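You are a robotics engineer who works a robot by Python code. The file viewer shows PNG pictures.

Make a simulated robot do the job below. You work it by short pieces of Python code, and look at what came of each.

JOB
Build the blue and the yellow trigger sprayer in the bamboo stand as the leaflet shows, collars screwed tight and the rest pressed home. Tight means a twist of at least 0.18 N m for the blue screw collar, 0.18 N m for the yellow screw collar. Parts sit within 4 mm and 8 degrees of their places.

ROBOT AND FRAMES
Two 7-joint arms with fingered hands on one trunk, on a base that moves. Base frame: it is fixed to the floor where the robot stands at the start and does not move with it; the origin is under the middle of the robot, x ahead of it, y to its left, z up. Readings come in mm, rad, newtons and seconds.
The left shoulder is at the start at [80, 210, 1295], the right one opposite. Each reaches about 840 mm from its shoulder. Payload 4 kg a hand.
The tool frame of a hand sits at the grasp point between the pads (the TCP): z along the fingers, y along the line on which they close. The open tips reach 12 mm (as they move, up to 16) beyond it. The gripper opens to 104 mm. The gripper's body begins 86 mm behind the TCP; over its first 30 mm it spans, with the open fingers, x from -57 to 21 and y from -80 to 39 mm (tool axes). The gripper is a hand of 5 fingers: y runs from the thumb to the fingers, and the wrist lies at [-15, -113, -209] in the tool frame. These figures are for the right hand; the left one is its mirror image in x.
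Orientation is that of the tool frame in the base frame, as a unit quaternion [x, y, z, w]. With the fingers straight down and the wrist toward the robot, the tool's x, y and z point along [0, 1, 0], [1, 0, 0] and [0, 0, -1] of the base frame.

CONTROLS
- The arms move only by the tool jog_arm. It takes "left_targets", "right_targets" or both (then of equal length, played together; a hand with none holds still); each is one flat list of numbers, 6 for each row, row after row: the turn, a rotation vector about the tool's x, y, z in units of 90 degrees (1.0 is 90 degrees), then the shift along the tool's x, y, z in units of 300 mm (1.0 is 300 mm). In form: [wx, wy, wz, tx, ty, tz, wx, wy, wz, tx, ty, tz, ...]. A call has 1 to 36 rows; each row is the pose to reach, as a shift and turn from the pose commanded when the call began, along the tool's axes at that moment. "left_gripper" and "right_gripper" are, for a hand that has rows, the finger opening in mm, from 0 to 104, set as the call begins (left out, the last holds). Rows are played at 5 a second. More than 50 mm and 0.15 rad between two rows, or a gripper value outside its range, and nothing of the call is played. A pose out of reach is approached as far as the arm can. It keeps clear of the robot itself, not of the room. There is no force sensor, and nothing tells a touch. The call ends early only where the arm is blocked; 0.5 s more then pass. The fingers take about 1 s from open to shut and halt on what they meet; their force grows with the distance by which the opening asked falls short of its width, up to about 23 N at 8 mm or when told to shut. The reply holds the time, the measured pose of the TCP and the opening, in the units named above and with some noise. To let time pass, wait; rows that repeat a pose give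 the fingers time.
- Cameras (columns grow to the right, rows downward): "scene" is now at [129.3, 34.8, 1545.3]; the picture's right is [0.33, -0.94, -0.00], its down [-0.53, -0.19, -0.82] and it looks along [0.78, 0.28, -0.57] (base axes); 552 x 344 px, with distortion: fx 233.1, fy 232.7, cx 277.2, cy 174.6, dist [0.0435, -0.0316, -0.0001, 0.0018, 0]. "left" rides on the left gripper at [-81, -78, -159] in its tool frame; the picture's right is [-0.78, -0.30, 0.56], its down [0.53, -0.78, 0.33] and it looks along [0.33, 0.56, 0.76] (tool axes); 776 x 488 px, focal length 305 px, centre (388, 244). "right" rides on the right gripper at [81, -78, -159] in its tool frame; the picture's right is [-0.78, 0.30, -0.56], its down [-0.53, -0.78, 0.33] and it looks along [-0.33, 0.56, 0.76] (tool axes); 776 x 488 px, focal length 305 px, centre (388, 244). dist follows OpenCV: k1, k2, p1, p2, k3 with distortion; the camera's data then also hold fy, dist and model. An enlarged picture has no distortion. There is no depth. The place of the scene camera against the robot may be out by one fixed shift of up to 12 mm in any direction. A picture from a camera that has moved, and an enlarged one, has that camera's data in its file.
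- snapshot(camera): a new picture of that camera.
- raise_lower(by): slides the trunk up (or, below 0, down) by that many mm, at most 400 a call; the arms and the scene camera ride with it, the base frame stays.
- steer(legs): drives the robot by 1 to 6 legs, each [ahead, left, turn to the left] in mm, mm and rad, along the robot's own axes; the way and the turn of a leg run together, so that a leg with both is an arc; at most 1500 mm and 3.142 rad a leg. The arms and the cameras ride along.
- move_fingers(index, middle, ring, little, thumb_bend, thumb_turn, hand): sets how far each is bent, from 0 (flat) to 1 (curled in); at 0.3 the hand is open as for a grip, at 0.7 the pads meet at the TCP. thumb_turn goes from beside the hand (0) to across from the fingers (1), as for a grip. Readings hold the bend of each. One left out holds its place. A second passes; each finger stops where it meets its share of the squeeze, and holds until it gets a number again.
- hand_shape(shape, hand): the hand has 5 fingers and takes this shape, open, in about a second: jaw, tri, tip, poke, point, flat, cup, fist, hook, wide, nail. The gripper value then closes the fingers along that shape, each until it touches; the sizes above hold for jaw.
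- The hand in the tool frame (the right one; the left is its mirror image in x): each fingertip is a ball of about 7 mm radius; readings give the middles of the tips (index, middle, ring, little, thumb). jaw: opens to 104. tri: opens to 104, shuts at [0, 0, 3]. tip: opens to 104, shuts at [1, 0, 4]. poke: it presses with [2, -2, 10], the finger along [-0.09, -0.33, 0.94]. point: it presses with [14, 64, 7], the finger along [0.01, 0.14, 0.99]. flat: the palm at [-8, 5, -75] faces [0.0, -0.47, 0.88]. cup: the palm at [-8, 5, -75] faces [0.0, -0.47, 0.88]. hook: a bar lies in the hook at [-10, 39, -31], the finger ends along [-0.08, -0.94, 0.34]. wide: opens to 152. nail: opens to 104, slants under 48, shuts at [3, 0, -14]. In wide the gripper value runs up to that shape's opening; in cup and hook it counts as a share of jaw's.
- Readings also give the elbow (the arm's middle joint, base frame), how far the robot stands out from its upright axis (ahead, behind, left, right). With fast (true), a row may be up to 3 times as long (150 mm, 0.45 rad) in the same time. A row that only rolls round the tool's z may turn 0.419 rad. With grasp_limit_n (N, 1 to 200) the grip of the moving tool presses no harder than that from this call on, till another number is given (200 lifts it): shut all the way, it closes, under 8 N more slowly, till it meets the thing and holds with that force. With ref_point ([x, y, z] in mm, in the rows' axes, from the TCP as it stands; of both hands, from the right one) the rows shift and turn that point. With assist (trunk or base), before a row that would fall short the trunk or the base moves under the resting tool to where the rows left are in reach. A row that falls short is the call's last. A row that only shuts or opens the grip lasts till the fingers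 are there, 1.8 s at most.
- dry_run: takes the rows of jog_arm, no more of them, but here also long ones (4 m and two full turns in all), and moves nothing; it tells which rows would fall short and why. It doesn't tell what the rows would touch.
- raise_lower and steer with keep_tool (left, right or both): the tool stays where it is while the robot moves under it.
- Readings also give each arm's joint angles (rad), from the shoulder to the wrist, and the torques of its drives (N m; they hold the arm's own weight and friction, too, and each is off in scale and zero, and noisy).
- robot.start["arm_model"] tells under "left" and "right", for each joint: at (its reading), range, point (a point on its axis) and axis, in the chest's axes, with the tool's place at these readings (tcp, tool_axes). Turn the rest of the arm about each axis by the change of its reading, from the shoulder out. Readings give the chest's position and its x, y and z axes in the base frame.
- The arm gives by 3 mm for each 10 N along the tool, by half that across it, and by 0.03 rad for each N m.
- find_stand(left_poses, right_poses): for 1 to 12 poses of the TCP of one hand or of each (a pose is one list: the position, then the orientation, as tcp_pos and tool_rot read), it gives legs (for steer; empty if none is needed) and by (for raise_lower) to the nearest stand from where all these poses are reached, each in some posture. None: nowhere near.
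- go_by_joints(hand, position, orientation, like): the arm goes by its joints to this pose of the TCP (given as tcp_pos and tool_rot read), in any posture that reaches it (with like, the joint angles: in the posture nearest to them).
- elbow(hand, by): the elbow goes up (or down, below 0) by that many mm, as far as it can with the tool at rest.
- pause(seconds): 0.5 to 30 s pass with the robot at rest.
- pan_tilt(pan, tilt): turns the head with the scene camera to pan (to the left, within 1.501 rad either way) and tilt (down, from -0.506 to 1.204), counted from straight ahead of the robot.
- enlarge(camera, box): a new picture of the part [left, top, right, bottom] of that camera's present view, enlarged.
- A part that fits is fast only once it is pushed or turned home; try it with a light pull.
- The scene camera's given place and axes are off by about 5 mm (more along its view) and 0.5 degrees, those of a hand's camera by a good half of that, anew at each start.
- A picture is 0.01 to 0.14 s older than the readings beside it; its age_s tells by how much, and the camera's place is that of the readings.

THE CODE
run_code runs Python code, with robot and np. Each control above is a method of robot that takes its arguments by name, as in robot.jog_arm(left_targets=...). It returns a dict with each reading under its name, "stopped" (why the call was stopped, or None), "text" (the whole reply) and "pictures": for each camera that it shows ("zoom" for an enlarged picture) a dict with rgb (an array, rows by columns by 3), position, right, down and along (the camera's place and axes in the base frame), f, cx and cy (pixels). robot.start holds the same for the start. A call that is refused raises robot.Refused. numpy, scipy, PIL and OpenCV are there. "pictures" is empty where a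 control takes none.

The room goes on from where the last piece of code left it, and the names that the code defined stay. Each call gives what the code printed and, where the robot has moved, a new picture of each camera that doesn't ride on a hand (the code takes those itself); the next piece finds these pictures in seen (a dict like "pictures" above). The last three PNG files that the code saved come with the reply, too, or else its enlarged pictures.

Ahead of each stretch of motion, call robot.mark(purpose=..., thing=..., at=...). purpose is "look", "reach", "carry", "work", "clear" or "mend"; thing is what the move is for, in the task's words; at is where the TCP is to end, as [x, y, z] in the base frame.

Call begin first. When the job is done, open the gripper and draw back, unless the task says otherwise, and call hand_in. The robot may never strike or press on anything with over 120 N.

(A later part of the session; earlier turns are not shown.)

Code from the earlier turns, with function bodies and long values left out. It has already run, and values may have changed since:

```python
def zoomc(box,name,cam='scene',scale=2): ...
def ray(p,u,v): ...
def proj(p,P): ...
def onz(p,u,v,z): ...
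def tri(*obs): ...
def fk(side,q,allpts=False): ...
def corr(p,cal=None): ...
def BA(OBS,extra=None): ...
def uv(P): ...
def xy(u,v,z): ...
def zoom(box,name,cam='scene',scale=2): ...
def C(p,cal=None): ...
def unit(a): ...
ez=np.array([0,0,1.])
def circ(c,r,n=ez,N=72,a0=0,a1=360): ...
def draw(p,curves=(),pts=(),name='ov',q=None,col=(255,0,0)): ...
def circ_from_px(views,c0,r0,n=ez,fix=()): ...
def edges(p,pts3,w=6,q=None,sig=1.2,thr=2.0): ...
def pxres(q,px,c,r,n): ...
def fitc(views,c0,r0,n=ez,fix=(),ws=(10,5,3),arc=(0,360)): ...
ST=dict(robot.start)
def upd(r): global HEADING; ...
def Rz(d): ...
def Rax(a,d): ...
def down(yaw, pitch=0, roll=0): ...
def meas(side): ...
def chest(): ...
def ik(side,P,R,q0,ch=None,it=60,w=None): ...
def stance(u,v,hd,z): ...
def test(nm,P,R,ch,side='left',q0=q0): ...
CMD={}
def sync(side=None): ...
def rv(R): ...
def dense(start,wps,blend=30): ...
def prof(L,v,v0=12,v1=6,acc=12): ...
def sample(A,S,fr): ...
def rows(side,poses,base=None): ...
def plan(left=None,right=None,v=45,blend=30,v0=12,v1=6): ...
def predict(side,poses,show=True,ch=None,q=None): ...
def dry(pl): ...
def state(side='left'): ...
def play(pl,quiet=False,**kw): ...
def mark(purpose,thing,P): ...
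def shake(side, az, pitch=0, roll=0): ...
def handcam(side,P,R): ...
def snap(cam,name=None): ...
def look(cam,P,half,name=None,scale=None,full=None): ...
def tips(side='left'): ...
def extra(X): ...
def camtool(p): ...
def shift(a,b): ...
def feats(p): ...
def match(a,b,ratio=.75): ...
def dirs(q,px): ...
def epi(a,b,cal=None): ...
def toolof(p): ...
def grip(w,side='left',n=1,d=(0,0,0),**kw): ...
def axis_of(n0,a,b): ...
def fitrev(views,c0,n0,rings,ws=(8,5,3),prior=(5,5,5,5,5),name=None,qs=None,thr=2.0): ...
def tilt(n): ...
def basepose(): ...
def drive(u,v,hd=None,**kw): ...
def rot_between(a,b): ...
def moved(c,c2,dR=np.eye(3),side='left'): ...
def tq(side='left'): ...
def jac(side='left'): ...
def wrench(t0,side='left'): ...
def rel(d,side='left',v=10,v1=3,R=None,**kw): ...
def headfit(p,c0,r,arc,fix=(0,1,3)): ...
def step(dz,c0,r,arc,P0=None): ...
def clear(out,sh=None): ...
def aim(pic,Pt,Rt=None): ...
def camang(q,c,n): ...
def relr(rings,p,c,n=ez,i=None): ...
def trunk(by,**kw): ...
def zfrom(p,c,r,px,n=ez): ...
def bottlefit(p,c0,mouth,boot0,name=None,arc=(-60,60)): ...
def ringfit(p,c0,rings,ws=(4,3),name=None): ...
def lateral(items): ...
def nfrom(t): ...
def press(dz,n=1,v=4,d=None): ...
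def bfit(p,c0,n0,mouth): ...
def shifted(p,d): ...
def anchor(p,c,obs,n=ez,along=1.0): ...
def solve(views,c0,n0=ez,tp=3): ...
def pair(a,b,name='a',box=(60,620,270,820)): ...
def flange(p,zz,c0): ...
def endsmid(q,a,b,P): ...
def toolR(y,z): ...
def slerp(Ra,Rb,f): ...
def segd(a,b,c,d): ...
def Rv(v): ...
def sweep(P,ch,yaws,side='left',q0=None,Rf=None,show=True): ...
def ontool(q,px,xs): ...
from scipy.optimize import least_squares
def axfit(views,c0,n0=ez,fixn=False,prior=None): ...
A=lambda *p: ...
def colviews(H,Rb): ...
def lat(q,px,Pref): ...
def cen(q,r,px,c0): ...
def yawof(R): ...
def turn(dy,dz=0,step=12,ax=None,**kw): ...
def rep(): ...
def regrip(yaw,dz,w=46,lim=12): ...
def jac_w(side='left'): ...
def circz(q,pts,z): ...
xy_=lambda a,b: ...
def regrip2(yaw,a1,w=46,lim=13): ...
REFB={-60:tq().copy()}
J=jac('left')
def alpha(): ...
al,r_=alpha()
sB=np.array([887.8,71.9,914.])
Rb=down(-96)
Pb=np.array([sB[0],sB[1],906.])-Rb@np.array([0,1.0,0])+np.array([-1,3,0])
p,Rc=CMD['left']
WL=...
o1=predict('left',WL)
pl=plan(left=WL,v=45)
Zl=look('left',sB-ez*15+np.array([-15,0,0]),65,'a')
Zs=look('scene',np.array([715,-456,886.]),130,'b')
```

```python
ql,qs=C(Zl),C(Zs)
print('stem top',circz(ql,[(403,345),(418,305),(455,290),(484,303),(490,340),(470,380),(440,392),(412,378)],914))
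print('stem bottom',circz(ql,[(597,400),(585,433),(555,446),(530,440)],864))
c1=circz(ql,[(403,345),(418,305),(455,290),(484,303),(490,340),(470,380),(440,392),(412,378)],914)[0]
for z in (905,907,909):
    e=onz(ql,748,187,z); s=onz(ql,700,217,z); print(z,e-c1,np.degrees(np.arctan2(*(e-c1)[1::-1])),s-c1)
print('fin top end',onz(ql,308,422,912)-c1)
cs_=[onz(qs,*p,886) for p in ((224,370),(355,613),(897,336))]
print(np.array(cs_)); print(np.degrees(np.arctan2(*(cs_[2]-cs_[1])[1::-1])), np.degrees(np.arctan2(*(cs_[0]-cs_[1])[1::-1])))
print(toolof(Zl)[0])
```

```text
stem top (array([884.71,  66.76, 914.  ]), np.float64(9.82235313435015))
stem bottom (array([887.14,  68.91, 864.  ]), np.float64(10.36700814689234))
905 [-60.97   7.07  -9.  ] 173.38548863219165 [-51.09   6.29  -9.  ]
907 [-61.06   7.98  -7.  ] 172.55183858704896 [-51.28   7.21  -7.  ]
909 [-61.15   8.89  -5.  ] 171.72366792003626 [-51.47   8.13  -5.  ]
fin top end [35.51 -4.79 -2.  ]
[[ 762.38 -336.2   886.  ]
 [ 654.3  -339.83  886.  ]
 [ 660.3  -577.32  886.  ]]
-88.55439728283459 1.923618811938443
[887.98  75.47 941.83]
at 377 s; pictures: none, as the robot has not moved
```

```python
Zl=look('left',sB-ez*18+np.array([-14,-3,0]),42,'b'); ql=C(Zl)
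def bodycurves(c,az,top=914,n=ez):
    f=np.array([np.cos(np.radians(az)),np.sin(np.radians(az)),0]); c=np.array([c[0],c[1],top]) if len(c)==2 else np.array(c,float)
    f=unit(f-(f@n)*n)
    return [circ(c,9.0,n),circ(c-n*1,9.7,n),circ(c-n*50,9.7,n),circ(c-n*7+f*51,6.3,f),circ(c-n*7+f*60.5,4.5,f),circ(c-n*7+f*20,6.3,f),circ(c-n*27+f*30,7.5,f)]
draw(Zl,bodycurves([884.7,66.8],172.5),name='a',q=ql)
```

```text
at 377 s; pictures: b.png, a.png
```

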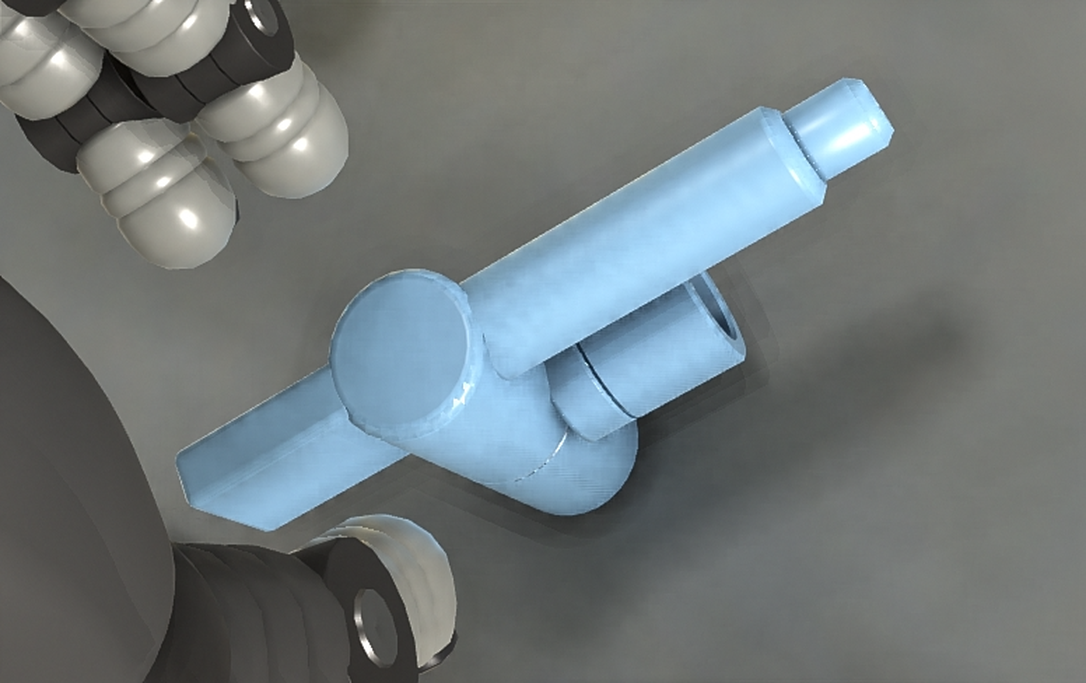

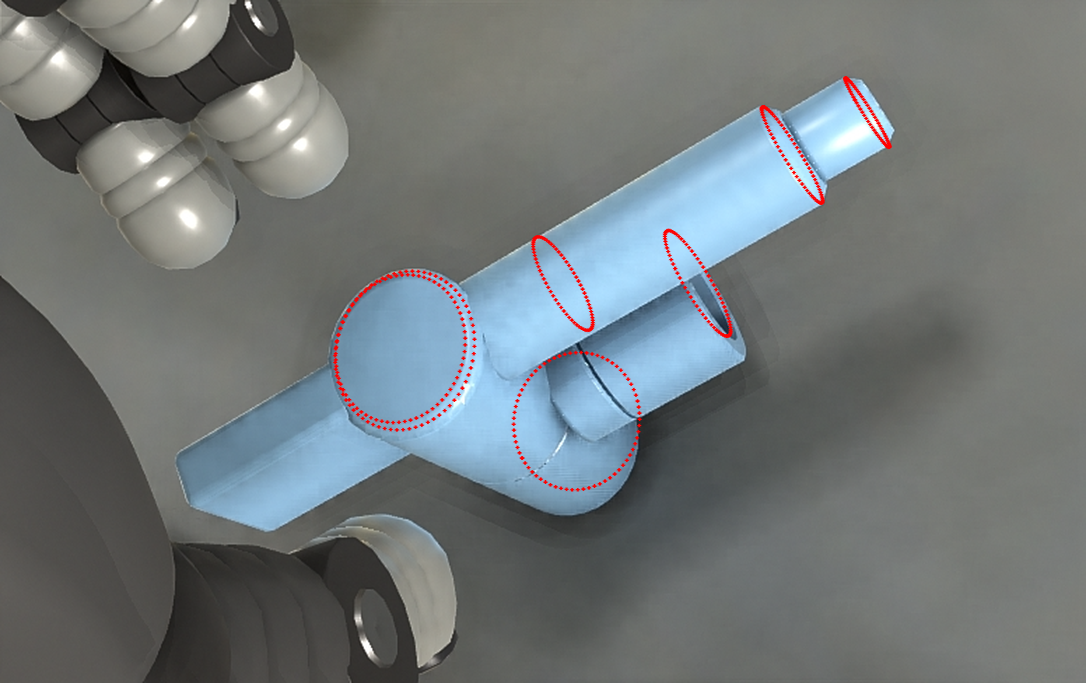

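```python
Zs=look('scene',np.array([880,25,890.]),60,'a'); qs=C(Zs)
draw(Zs,bodycurves([884.7,66.8],172.5)+bodycurves([877.1,-27.4],172.5),name='b',q=qs)
Zl2=snap('left','c')
```

```text
at 377 s; pictures: a.png, b.png, c.png
```

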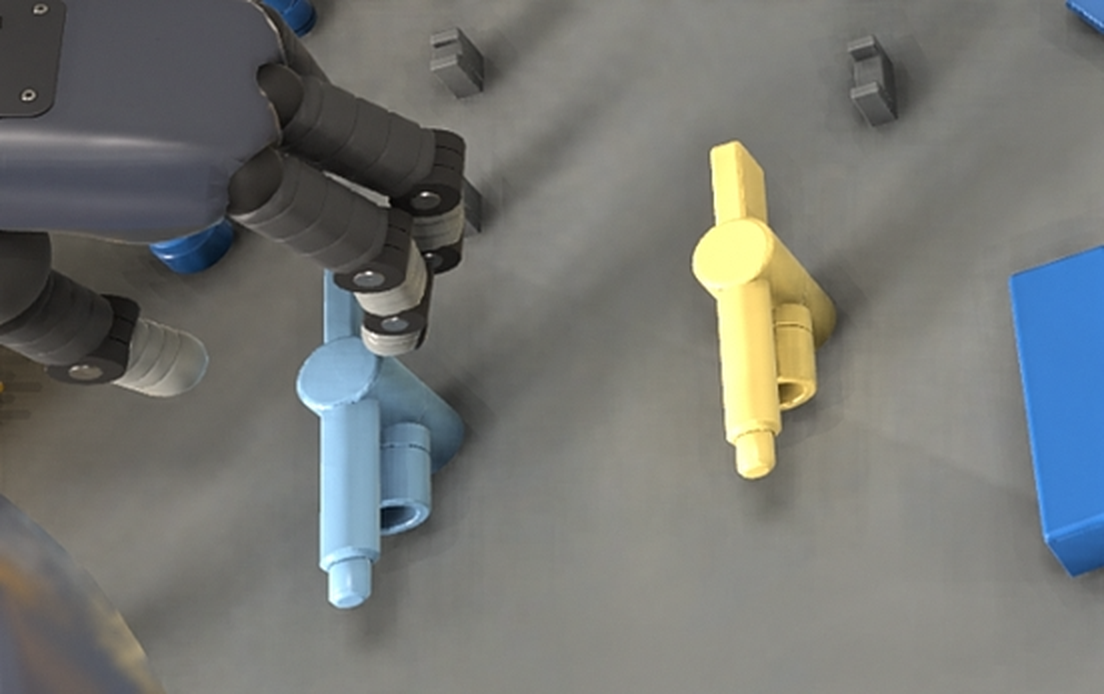

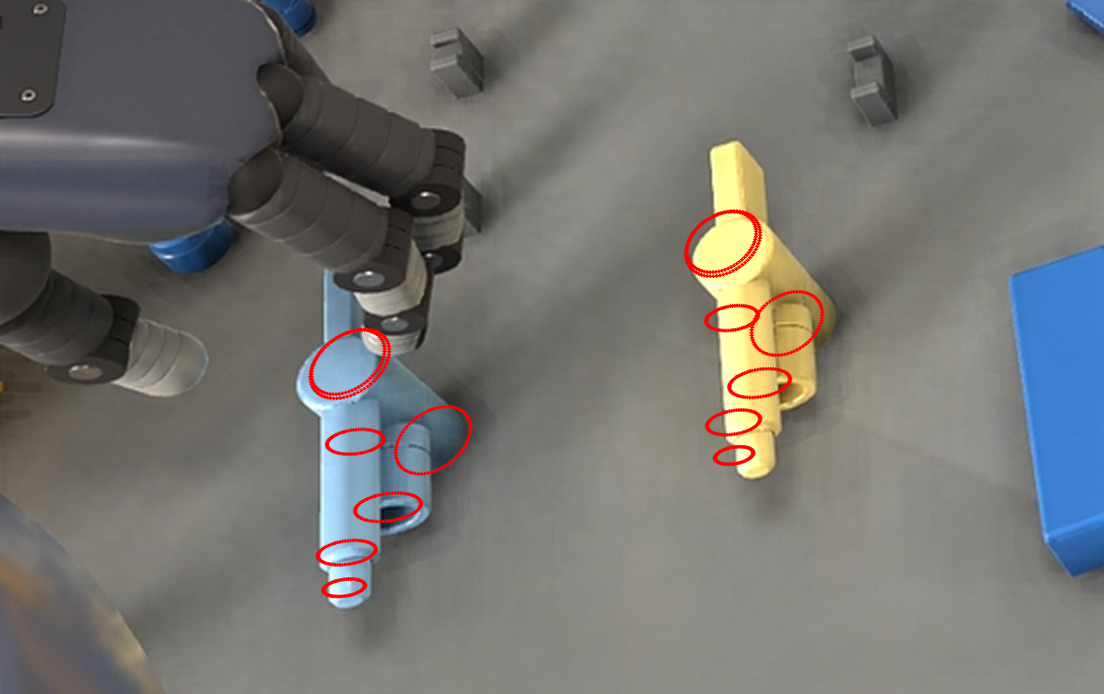

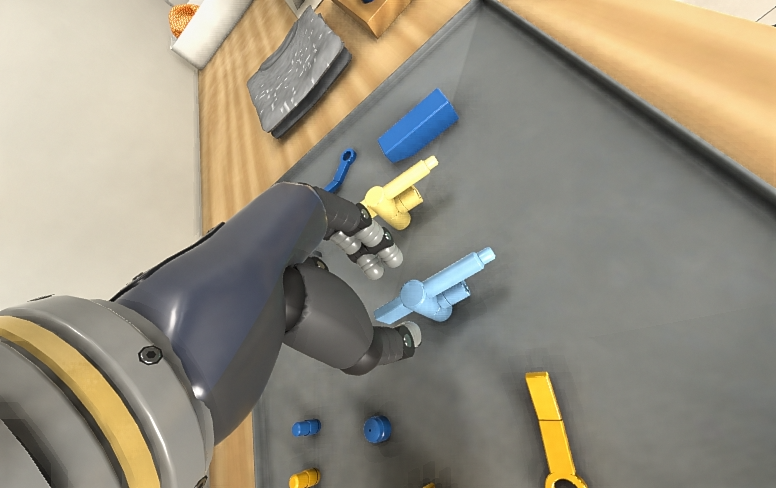

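```python
Zy=look('left',np.array([862,-27,895.]),42,'a'); qy=C(Zy)
print('blue top',tri((ql,401,350),(qs,337,372)))
print('blue peg tip',tri((ql,877,107),(qs,348,598)))
print('blue cyl mouth',tri((ql,715,305),(qs,398,514)))
print('blue foot',onz(ql,574,445,863.5))
```

```text
blue top (array([882.86,  68.75, 915.68]), [1.1, 1.1])
blue peg tip (array([823.1 ,  74.44, 905.05]), [0.6, 0.6])
blue cyl mouth (array([856.21,  71.32, 879.56]), [0.2, 0.2])
blue foot [886.81  69.56 863.5 ]
at 377 s; pictures: a.png
```

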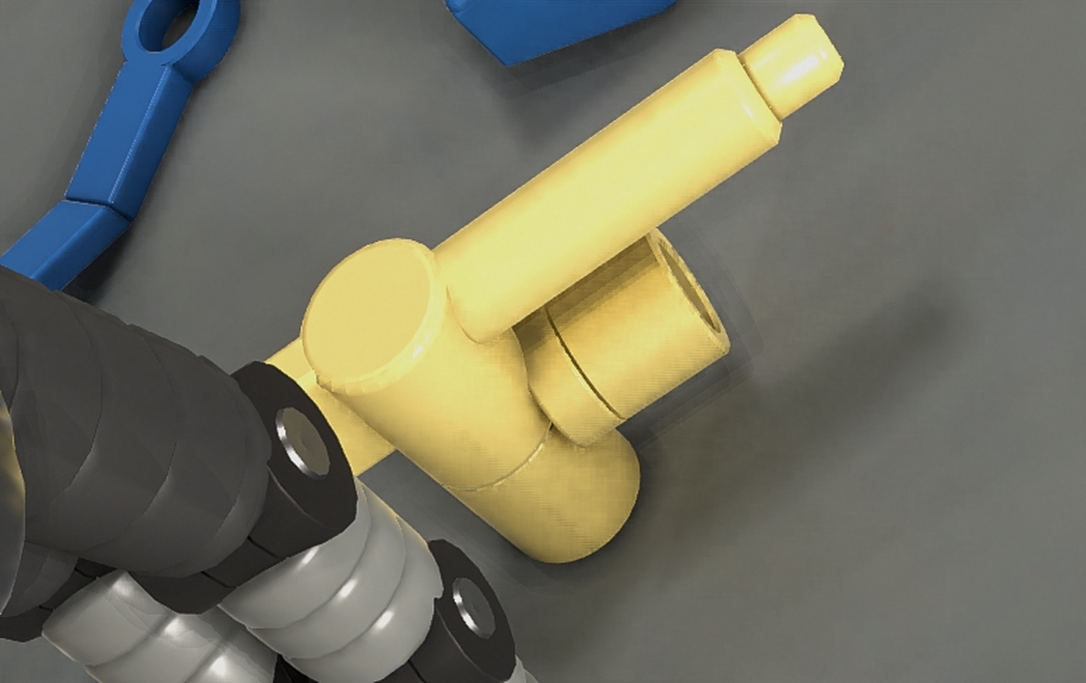

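```python
print('yel top',tri((qy,369,311),(qs,732,252)))
print('yel peg tip',tri((qy,828,41),(qs,756,469)))
print('yel cyl mouth',tri((qy,688,290),(qs,787,394)))
print('yel foot',onz(qy,567,492,863.5))
Pref=np.array([878,-27,890.])
print(lat(qy,(369,311),Pref),lat(qy,(567,492),Pref))
Pref=np.array([885,70,890.])
print(lat(ql,(401,350),Pref),lat(ql,(574,445),Pref))
print(circz(qy,[(640,478),(628,525),(595,555),(560,563),(530,553),(628,440)],863.5),circz(ql,[(638,440),(628,480),(600,507),(568,516),(540,508)],863.5))
```

```text
yel top (array([872.48, -30.04, 915.46]), [0.9, 0.9])
yel peg tip (array([812.54, -23.74, 904.77]), [0.5, 0.5])
yel cyl mouth (array([844.58, -28.77, 882.15]), [0.8, 0.8])
yel foot [877.41 -32.27 863.5 ]
(array([0.95, 0.31, 0.  ]), np.float64(-5.544126732865604), np.float64(917.3257957003216)) (array([0.95, 0.31, 0.  ]), np.float64(-2.159455083658478), np.float64(869.0666669857944))
(array([0.8, 0.6, 0. ]), np.float64(-1.919384859254795), np.float64(917.0334418117812)) (array([0.8, 0.6, 0. ]), np.float64(1.165665377789483), np.float64(866.3990084141232))
(array([876.4 , -30.65, 863.5 ]), np.float64(10.189824090356838)) (array([887.06,  68.88, 863.5 ]), np.float64(10.227092267240844))
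at 377 s; pictures: none, as the robot has not moved
```

```python
nb_=unit(np.array([-0.075,0.008,1.0])); topB=np.array([883.0,69.2,916.])
Rb=rot_between(ez,nb_)@down(-95.8)
G=topB-11.5*nb_
Pt=G-Rb@np.array([0.3,1.2,3.5])
P,R=aim(Zl,Pt,Rb); print(P-CMD['left'][0])
play(plan(left=[(P+nb_*20,R),(P,R)],v=12,blend=8,v1=4))
Zl0=look('left',topB-ez*18+np.array([-14,-3,0]),42,'a')
grip(0,n=1,grasp_limit_n=14)
pm,Rm=meas('left'); print((Rm.T@(tips()-pm).T).T)
Zl=look('left',topB-ez*18+np.array([-14,-3,0]),42,'b')
```

```text
[ -4.56  -5.11 -33.83]
t 378.7 left tcp [883.4  68.3 907.9] meas-cmd [ 1.1 -2.5 -0.3] rot [-0.06  0.08  0.02] open 35.3 q [1.581, 0.754, -0.717, 0.707, 1.086, -1.595, -2.101] elb [ 609.   88. 1169.] chest z 1398.0
t 380.0 left tcp [883.1  68.4 907.8] meas-cmd [ 0.8 -2.4 -0.4] rot [-0.16  0.21  0.02] open 11.3 q [1.581, 0.752, -0.717, 0.709, 1.086, -1.595, -2.101] elb [ 609.   88. 1169.] chest z 1398.0
[[ -9.2   9.1   3.9]
 [  8.7  13.1   4.9]
 [ 25.7  -7.8 -58.2]
 [ 35.9  -8.5 -63.8]
 [  0.1 -15.6   2.7]]
at 380 s; pictures: scene, a.png, b.png
```

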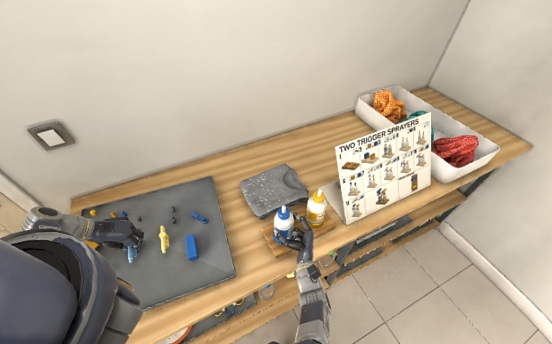

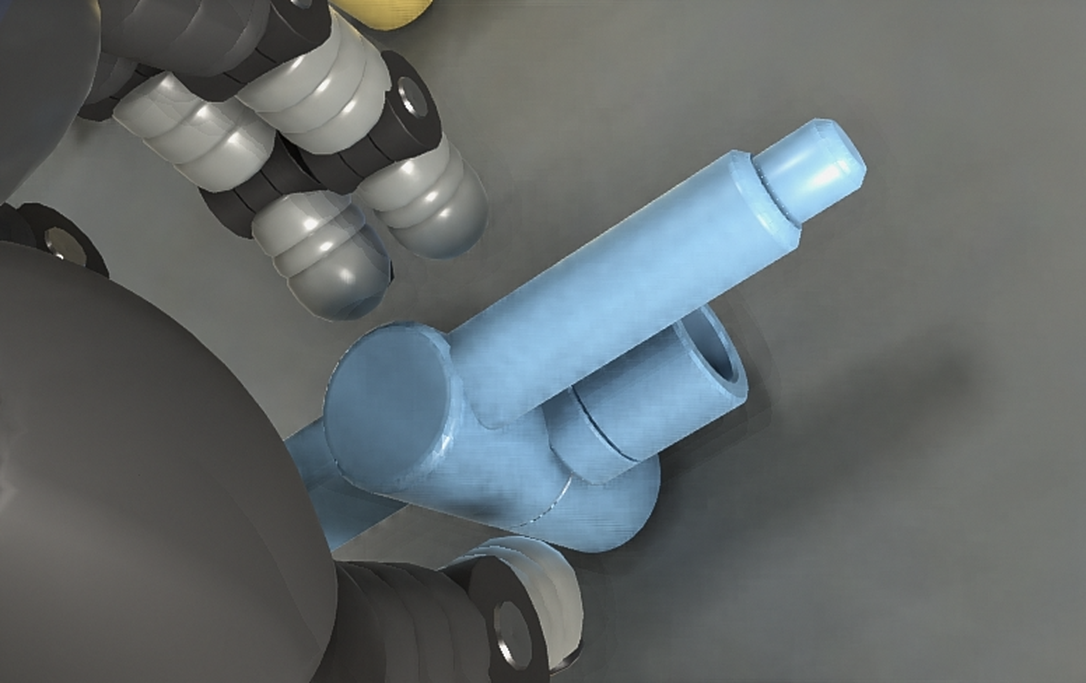

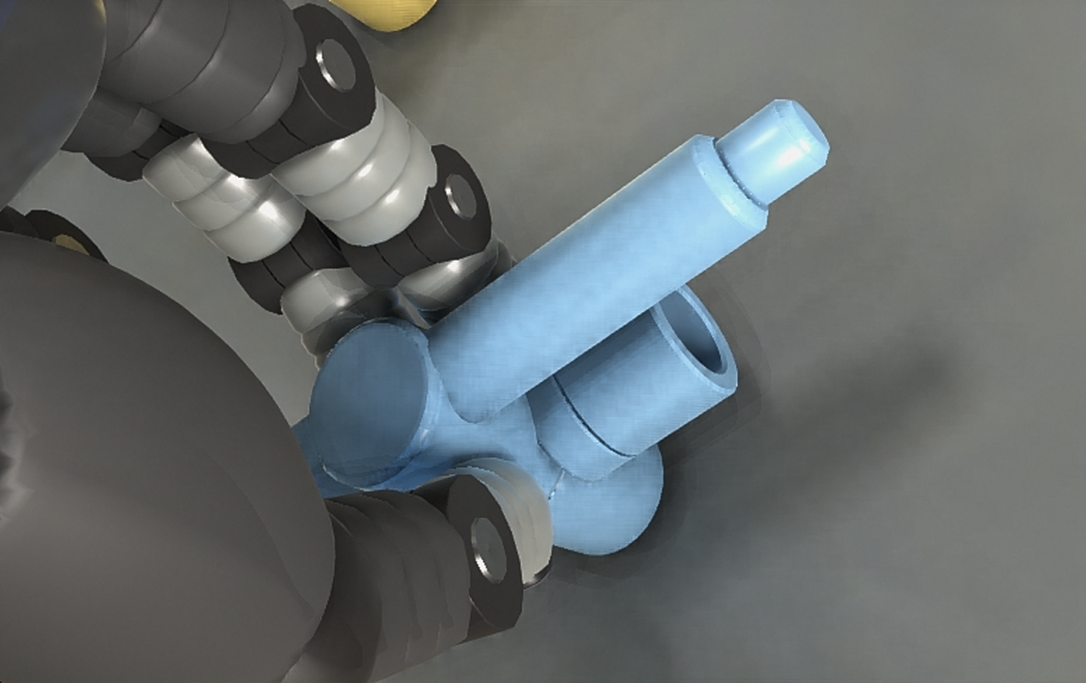

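```python
p,Rc=CMD['left']
Rp=down(-89); Pp=np.array([713.5,-393.5,1111.])-Rp@np.array([1.5,1.2,0])+np.array([-0.5,3.5,1.3])
WL=[(p+nb_*55,Rc),(p+np.array([-15,-30,130]),slerp(Rc,Rp,0.5)),(np.array([770,-270,1118.]),Rp),(Pp,Rp)]
o1=predict('left',WL); print(clear(o1))
pl=plan(left=WL,v=40,v0=6); dry(pl)
mark('carry','light blue sprayer body',Pp-ez*35)
play(pl)
Zr=look('right',np.array([700,-394.5,1075.]),55,'a')
Zl=look('left',np.array([700,-394.5,1085.]),45,'b')
Zs=look('scene',np.array([700,-394.5,1075.]),60,'c')
```

```text
0 err 0 [ 1.64  0.75 -0.72  0.9   1.09 -1.72 -1.98] elb [ 601.   99. 1169.] wr [ 889.  184. 1173.]
  1 err 0 [ 1.66  0.74 -0.69  1.2   1.12 -1.88 -1.67] elb [ 596.   98. 1165.] wr [ 879.  154. 1248.]
  2 err 0 [ 1.14  0.57 -0.86  1.87  0.98 -1.7  -0.63] elb [ 619.    9. 1137.] wr [ 783. -156. 1327.]
  3 err 0 [ 0.78  0.62 -0.96  1.83  0.8  -1.52 -0.29] elb [ 649.  -42. 1147.] wr [ 725. -275. 1322.]
(999, None)
19 rows; every row is in reach
left fingertips at the last pose, as now bent (base frame): [[753.0, -296.0, 1106.0], [772.0, -297.0, 1106.0], [784.0, -275.0, 1168.0], [795.0, -272.0, 1174.0], [758.0, -270.0, 1107.0]]
t 384.2 left tcp [ 711.7 -392.3 1109.1] meas-cmd [ 0.3 -3.4 -3.2] rot [0.12 0.11 0.1 ] open 10.4 q [0.764, 0.611, -0.944, 1.834, 0.787, -1.524, -0.29] elb [ 649.  -44. 1144.] chest z 1398.7
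at 384 s; pictures: scene, a.png, b.png, c.png
```

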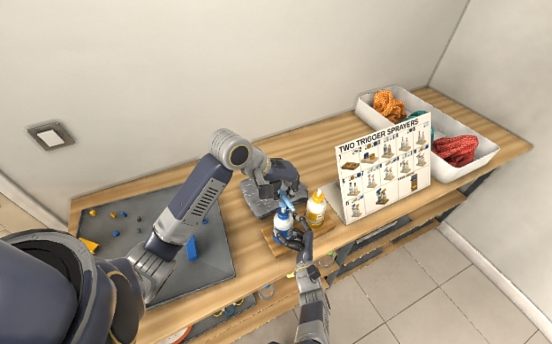

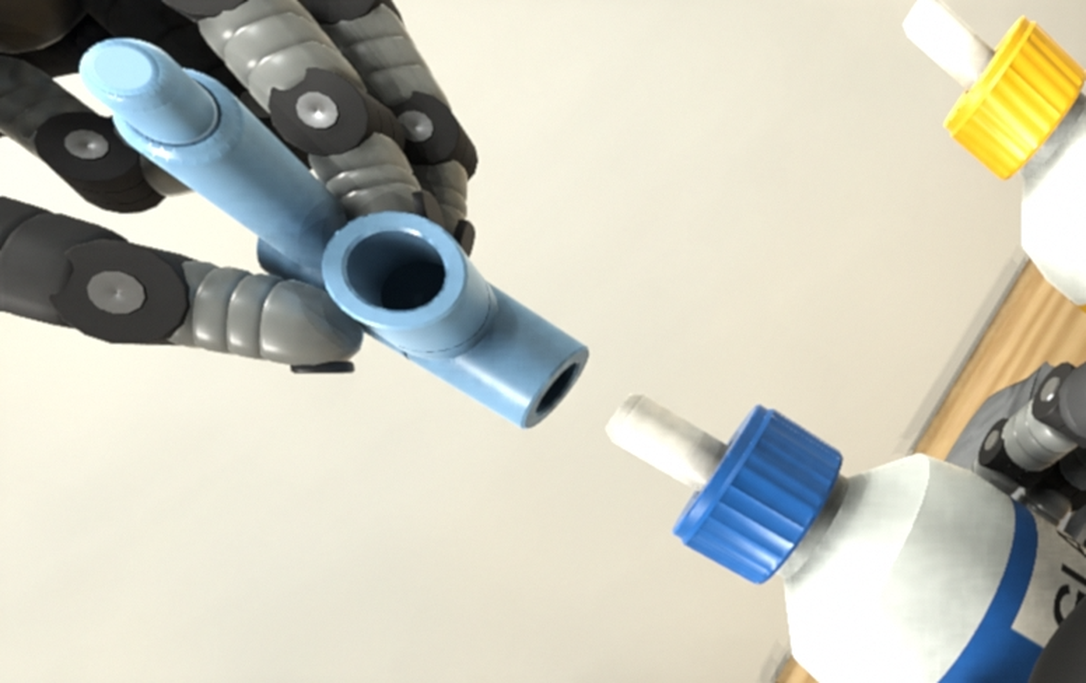

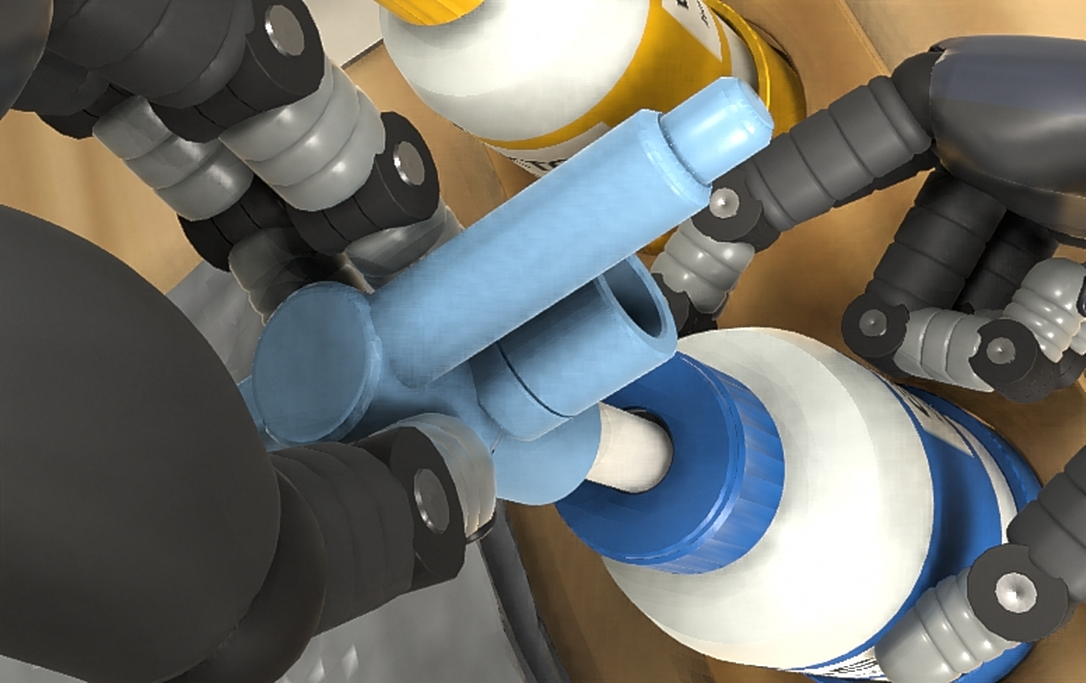

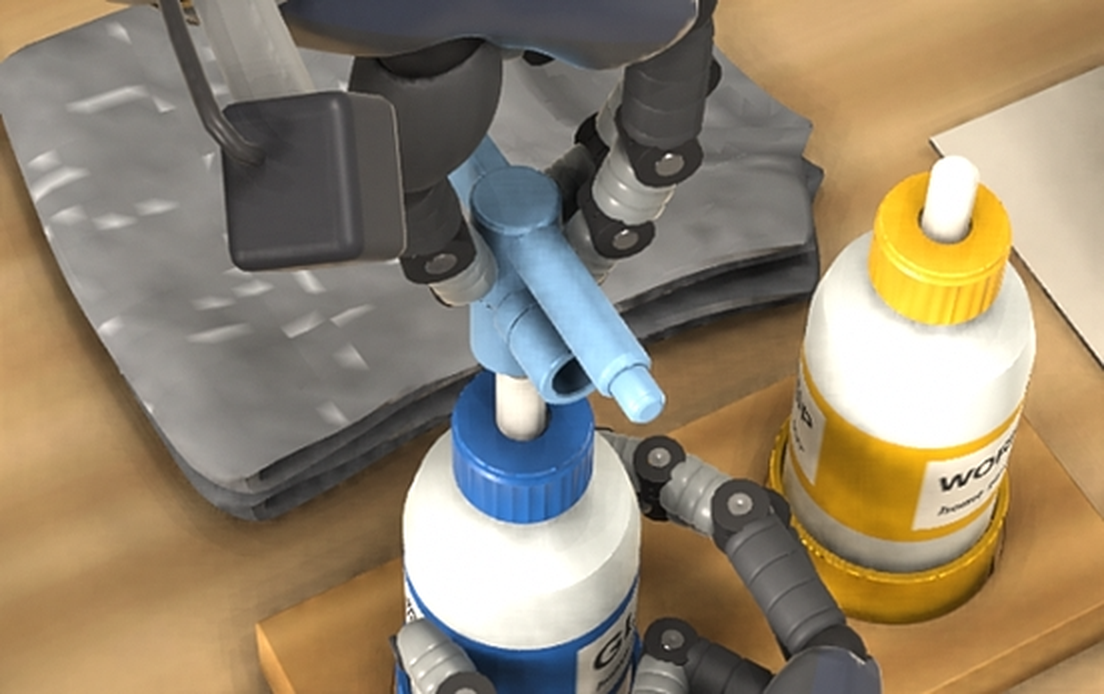

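```python
qr,ql,qs=C(Zr),C(Zl),C(Zs)
def shiftcam(q,px,P):
    """copy of camera q, moved sideways so that P lands on px"""
    o,d=ray(q,*px); e=(P-o)-((P-o)@d)*d; q2=dict(q); q2['position']=q['position']+e; return q2,e
S0=tri((qr,717.5,469),(ql,628,450),(qs,521,423)); print('stub base',S0)
qr2,e1=shiftcam(qr,(717.5,469),S0[0]); ql2,e2=shiftcam(ql,(628,450),S0[0]); qs2,e3=shiftcam(qs,(521,423),S0[0])
peg=tri((qr2,121,70),(ql2,752,106),(qs2,648,405)); cyl=tri((qr2,394,270),(ql2,637,297),(qs2,567,378)); bot=tri((qr2,555,387),(ql2,535,437),(qs2,505,348)); top=tri((ql2,312,363),(qs2,514,199),(qr2,290,235))
for nm,x in (('peg',peg),('cyl',cyl),('bot',bot),('top',top)): print(nm,x[0]-S0[0],x[1])
for nm,px in (('stubtop',(621,412.5)),('coltop',(717.5,469)),('bot',(555,387))): print('R',nm,lat(qr2,px,S0[0])[1:])
for nm,px in (('top',(312,363)),('bot',(535,437))): print('L',nm,lat(ql2,px,S0[0]))
for nm,px in (('top',(514,199)),('bot',(505,348))): print('S',nm,lat(qs2,px,S0[0]))
```

```text
stub base (array([ 710.79, -393.01, 1032.95]), [0.4, 2.0, 2.2])
peg [-55.98   0.48  84.49] [0.3, 1.8, 1.9]
cyl [-28.42   2.89  59.76] [1.2, 1.4, 1.4]
bot [ 0.4   3.72 35.07] [1.0, 0.5, 0.9]
top [ 3.68  2.25 86.59] [1.3, 1.8, 1.3]
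R stubtop (np.float64(0.3105418815703684), np.float64(1055.401563188738))
R coltop (np.float64(0.0), np.float64(1032.952860116623))
R bot (np.float64(2.75529106404045), np.float64(1068.217539700905))
L top (array([0.7 , 0.72, 0.  ]), np.float64(3.4053589152454578), np.float64(1119.2305902027697))
L bot (array([0.7 , 0.72, 0.  ]), np.float64(2.9503380610642442), np.float64(1062.9515076543287))
S top (array([0.48, 0.88, 0.  ]), np.float64(3.049502425481191), np.float64(1125.331156551446))
S bot (array([0.48, 0.88, 0.  ]), np.float64(4.3370059822526335), np.float64(1065.9032261464567))
at 384 s; pictures: none, as the robot has not moved
```

```python
for px in ((523,428),(420,363),(272,275),(588,353),(500,290)): print(px,lat(qr2,px,S0[0])[1:])
# rigid fit with unknown sizes: top at 0, foot at -H, peg at (Lp,-6.3), cylinder mouth at (Lc,-Hc)
obs=[('peg',qr2,(121,70)),('peg',ql2,(752,106)),('peg',qs2,(648,405)),('cyl',qr2,(394,270)),('cyl',ql2,(637,297)),('cyl',qs2,(567,378)),
     ('bot',qr2,(555,387)),('bot',ql2,(535,437)),('bot',qs2,(511,348)),('top',ql2,(312,363)),('top',qs2,(514,199))]
def bodypts(x):
    R=Rv(x[3:6]); c=S0[0]+x[:3]
    return {'bot':c,'top':c+R@np.array([0,0,x[6]]),'peg':c+R@np.array([-x[7],0,x[6]-x[10]]),'cyl':c+R@np.array([-x[8],0,x[9]])}
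def res(x):
    B=bodypts(x); o=[]
    for k,q_,px in obs: o+=list((proj(q_,B[k])-np.array(px))*np.linalg.norm(B[k]-q_['position'])/q_['f'])
    return np.array(o+[(x[10]-6.5)*1.0,(x[6]-52.5)*0.3])
s=least_squares(res,[0,2,35,0,0,0,52.5,60,29,22,6.5]); print(s.x[:3],np.degrees(s.x[3:6]),s.x[6:],np.round(s.fun,1))
```

```text
(523, 428) (np.float64(12.914578115390604), np.float64(1068.4709883438431))
(420, 363) (np.float64(11.895802585206498), np.float64(1089.387213699936))
(272, 275) (np.float64(11.401341126981876), np.float64(1115.9192206638327))
(588, 353) (np.float64(-6.550240026950085), np.float64(1067.0414832961967))
(500, 290) (np.float64(-7.939797440774114), np.float64(1086.2994808560059))
[ 0.02  3.58 35.12] [2.09 3.73 1.15] [51.99 59.08 29.9  22.6   6.53] [-0.3  0.1 -1.7 -0.2 -0.7  2.   0.1  0.7 -1.8 -0.7  1.7  0.8 -0.5  0.8 -0.2 -0.4 -0.3  0.3 -1.4 -0.3 -0.1  1.5  0.  -0.2]
at 384 s; pictures: none, as the robot has not moved
```

```python
dR=Rz(0.6)@Rv(np.radians([-2.2,-3.3,0]))
pm=toolof(Zl)[0]; p,R=CMD['left']
foot_rel=np.array([711.5,-390.1,1068.0])-np.array([711.7-2.0,-392.3,1111.5])   # foot from the TCP
foot_rel=np.array([0.3,2.0,-44.0])
f0=p+foot_rel; f1=f0+np.array([-0.7,-2.6,-10.5])
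play(plan(left=[(f1+dR@(p-f0),dR@R)],v=5,v0=4,v1=3))
Zr=look('right',np.array([700,-394.5,1070.]),50,'a')
Zl=look('left',np.array([700,-394.5,1075.]),45,'b')
Zs=look('scene',np.array([700,-394.5,1075.]),40,'c')
```

```text
t 385.6 left tcp [ 709.4 -392.6 1100.5] meas-cmd [ 1.1 -2.8 -1.3] rot [ 0.24 -0.12 -0.02] open 10.4 q [0.803, 0.529, -0.99, 1.887, 0.689, -1.468, -0.326] elb [ 625.  -40. 1131.] chest z 1398.7
at 386 s; pictures: scene, a.png, b.png, c.png
```

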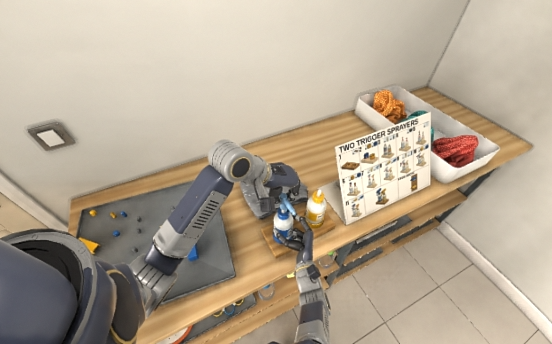

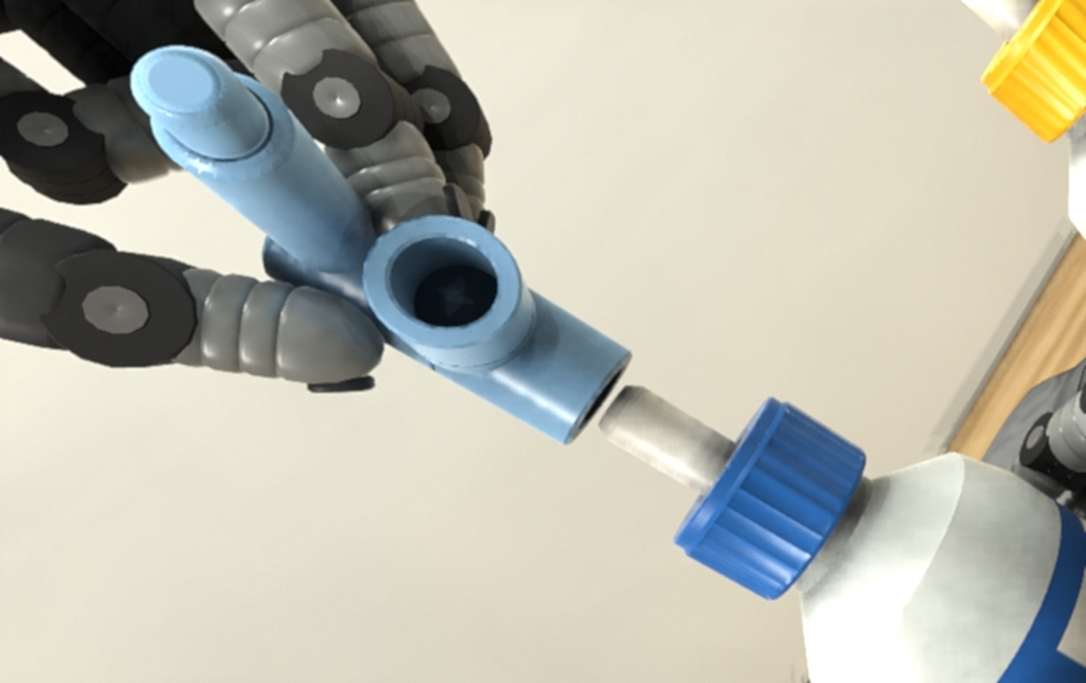

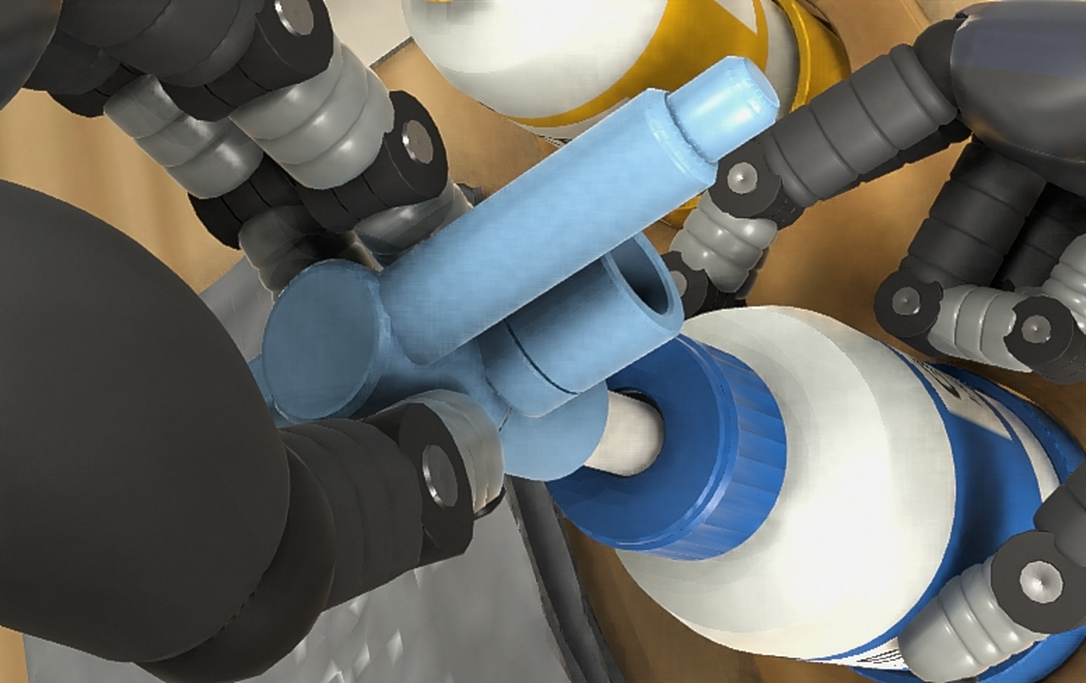

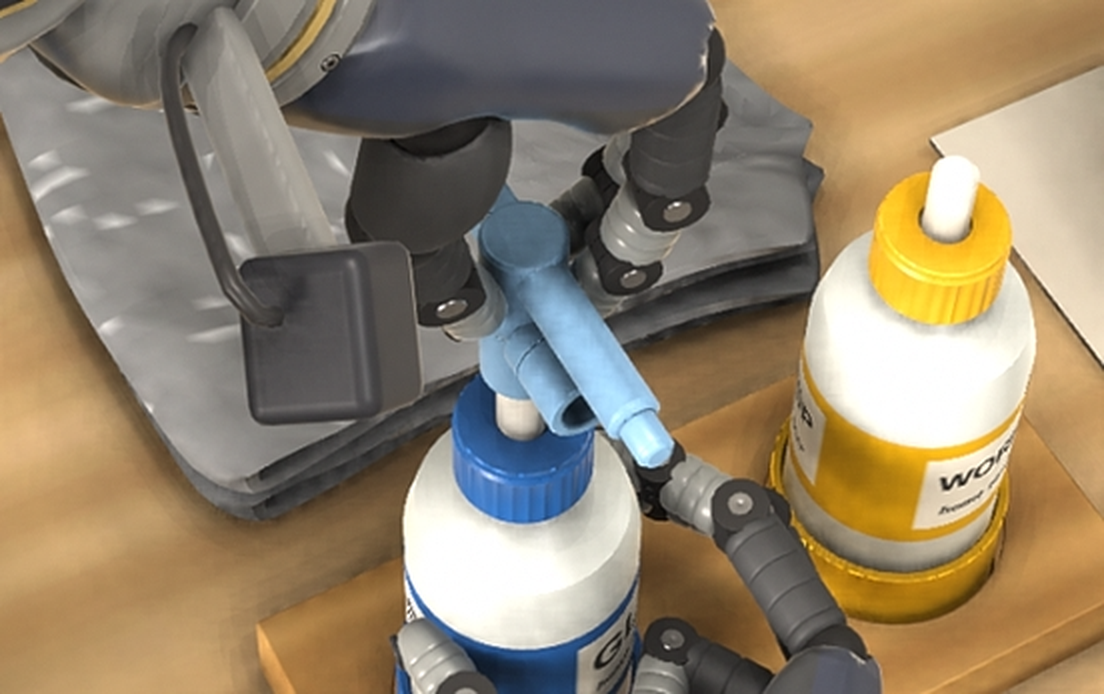

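```python
T0=tq(); TR0=tq('right')
mark('work','light blue sprayer body',CMD['left'][0]+np.array([0,0,-32]))
def rep2(side='left'):
    m=meas(side)[0]; print('tcp',m.round(1),'m-c',(m-CMD[side][0]).round(1),'F',wrench(T0 if side=='left' else TR0,side)[0],'open',ST[side+'_opening'] if side+'_opening' in ST else '')
rel((0,-0.3,-7),v=3,v1=3,quiet=True); rep2()
ok=wrench(T0)[0][2]>-4
if ok:
    rel((0,0,-12),v=4,v1=3,quiet=True); rep2()
Zr=look('right',np.array([700,-394.5,1060.]),50,'a')
print([k for k in ST.keys()])
```

```text
tcp [ 707.8 -393.2 1093.5] m-c [-0.5 -3.1 -1.3] F [ 0.4 -0.5 -1.2] open 10.3
tcp [ 708.1 -394.7 1079.8] m-c [-0.1 -4.6 -3. ] F [-0.2  0.4  0.4] open 10.4
['stopped', 'text', 't', 'left_tcp_pos', 'left_tool_rot', 'left_opening', 'left_shape', 'left_bend', 'left_fingertips', 'left_joint angles', 'left_joint torques', 'left_elbow', 'right_tcp_pos', 'right_tool_rot', 'right_opening', 'right_shape', 'right_bend', 'right_fingertips', 'right_joint angles', 'right_joint torques', 'right_elbow', 'trunk travel left (down, up)', 'robot x, y, heading', 'stands out', 'chest position', 'chest axes', 'head pan, tilt', 'pictures', 'arm_model', "left joints allow a turn about the tool's z of", "right joints allow a turn about the tool's z of"]
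at 387 s; pictures: scene, a.png
```

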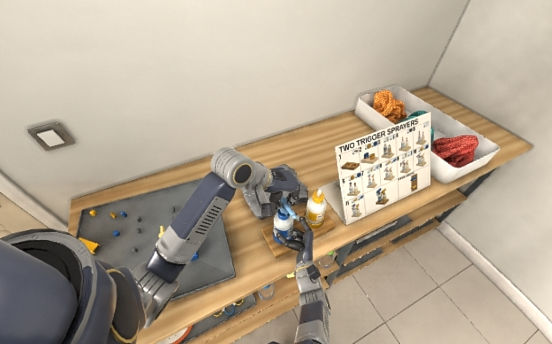

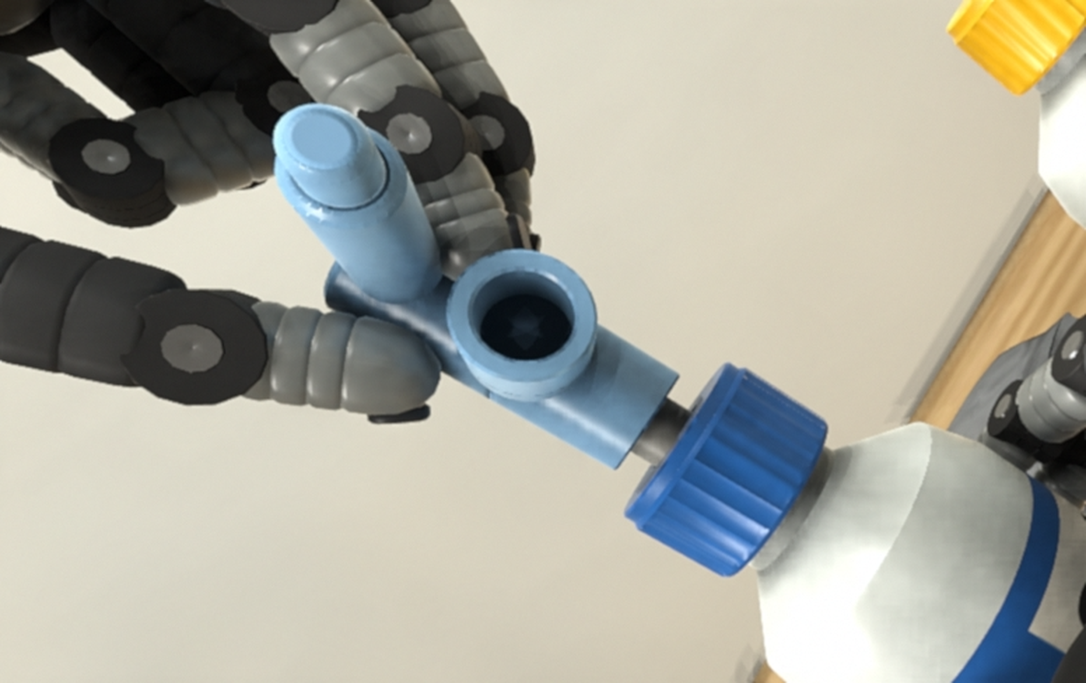

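```python
for i in range(4):
    rel((0,0,-4),v=4,v1=3,quiet=True); rep2()
    Zr=look('right',np.array([708,-393.5,1045.]),26,'abca'[i])
    if wrench(T0)[0][2]<-7: break
```

```text
tcp [ 708.2 -393.1 1076.8] m-c [-0.1 -3.1 -2. ] F [-0.7  1.2  1.2] open 10.6
tcp [ 708.3 -392.9 1075. ] m-c [ 0.1 -2.8  0.2] F [ 0.2  0.  -3.7] open 10.7
tcp [ 707.9 -393.1 1074.5] m-c [-0.4 -3.   3.7] F [  1.1  -0.4 -10.9] open 11.2
at 389 s; pictures: scene, a.png, b.png, c.png
```

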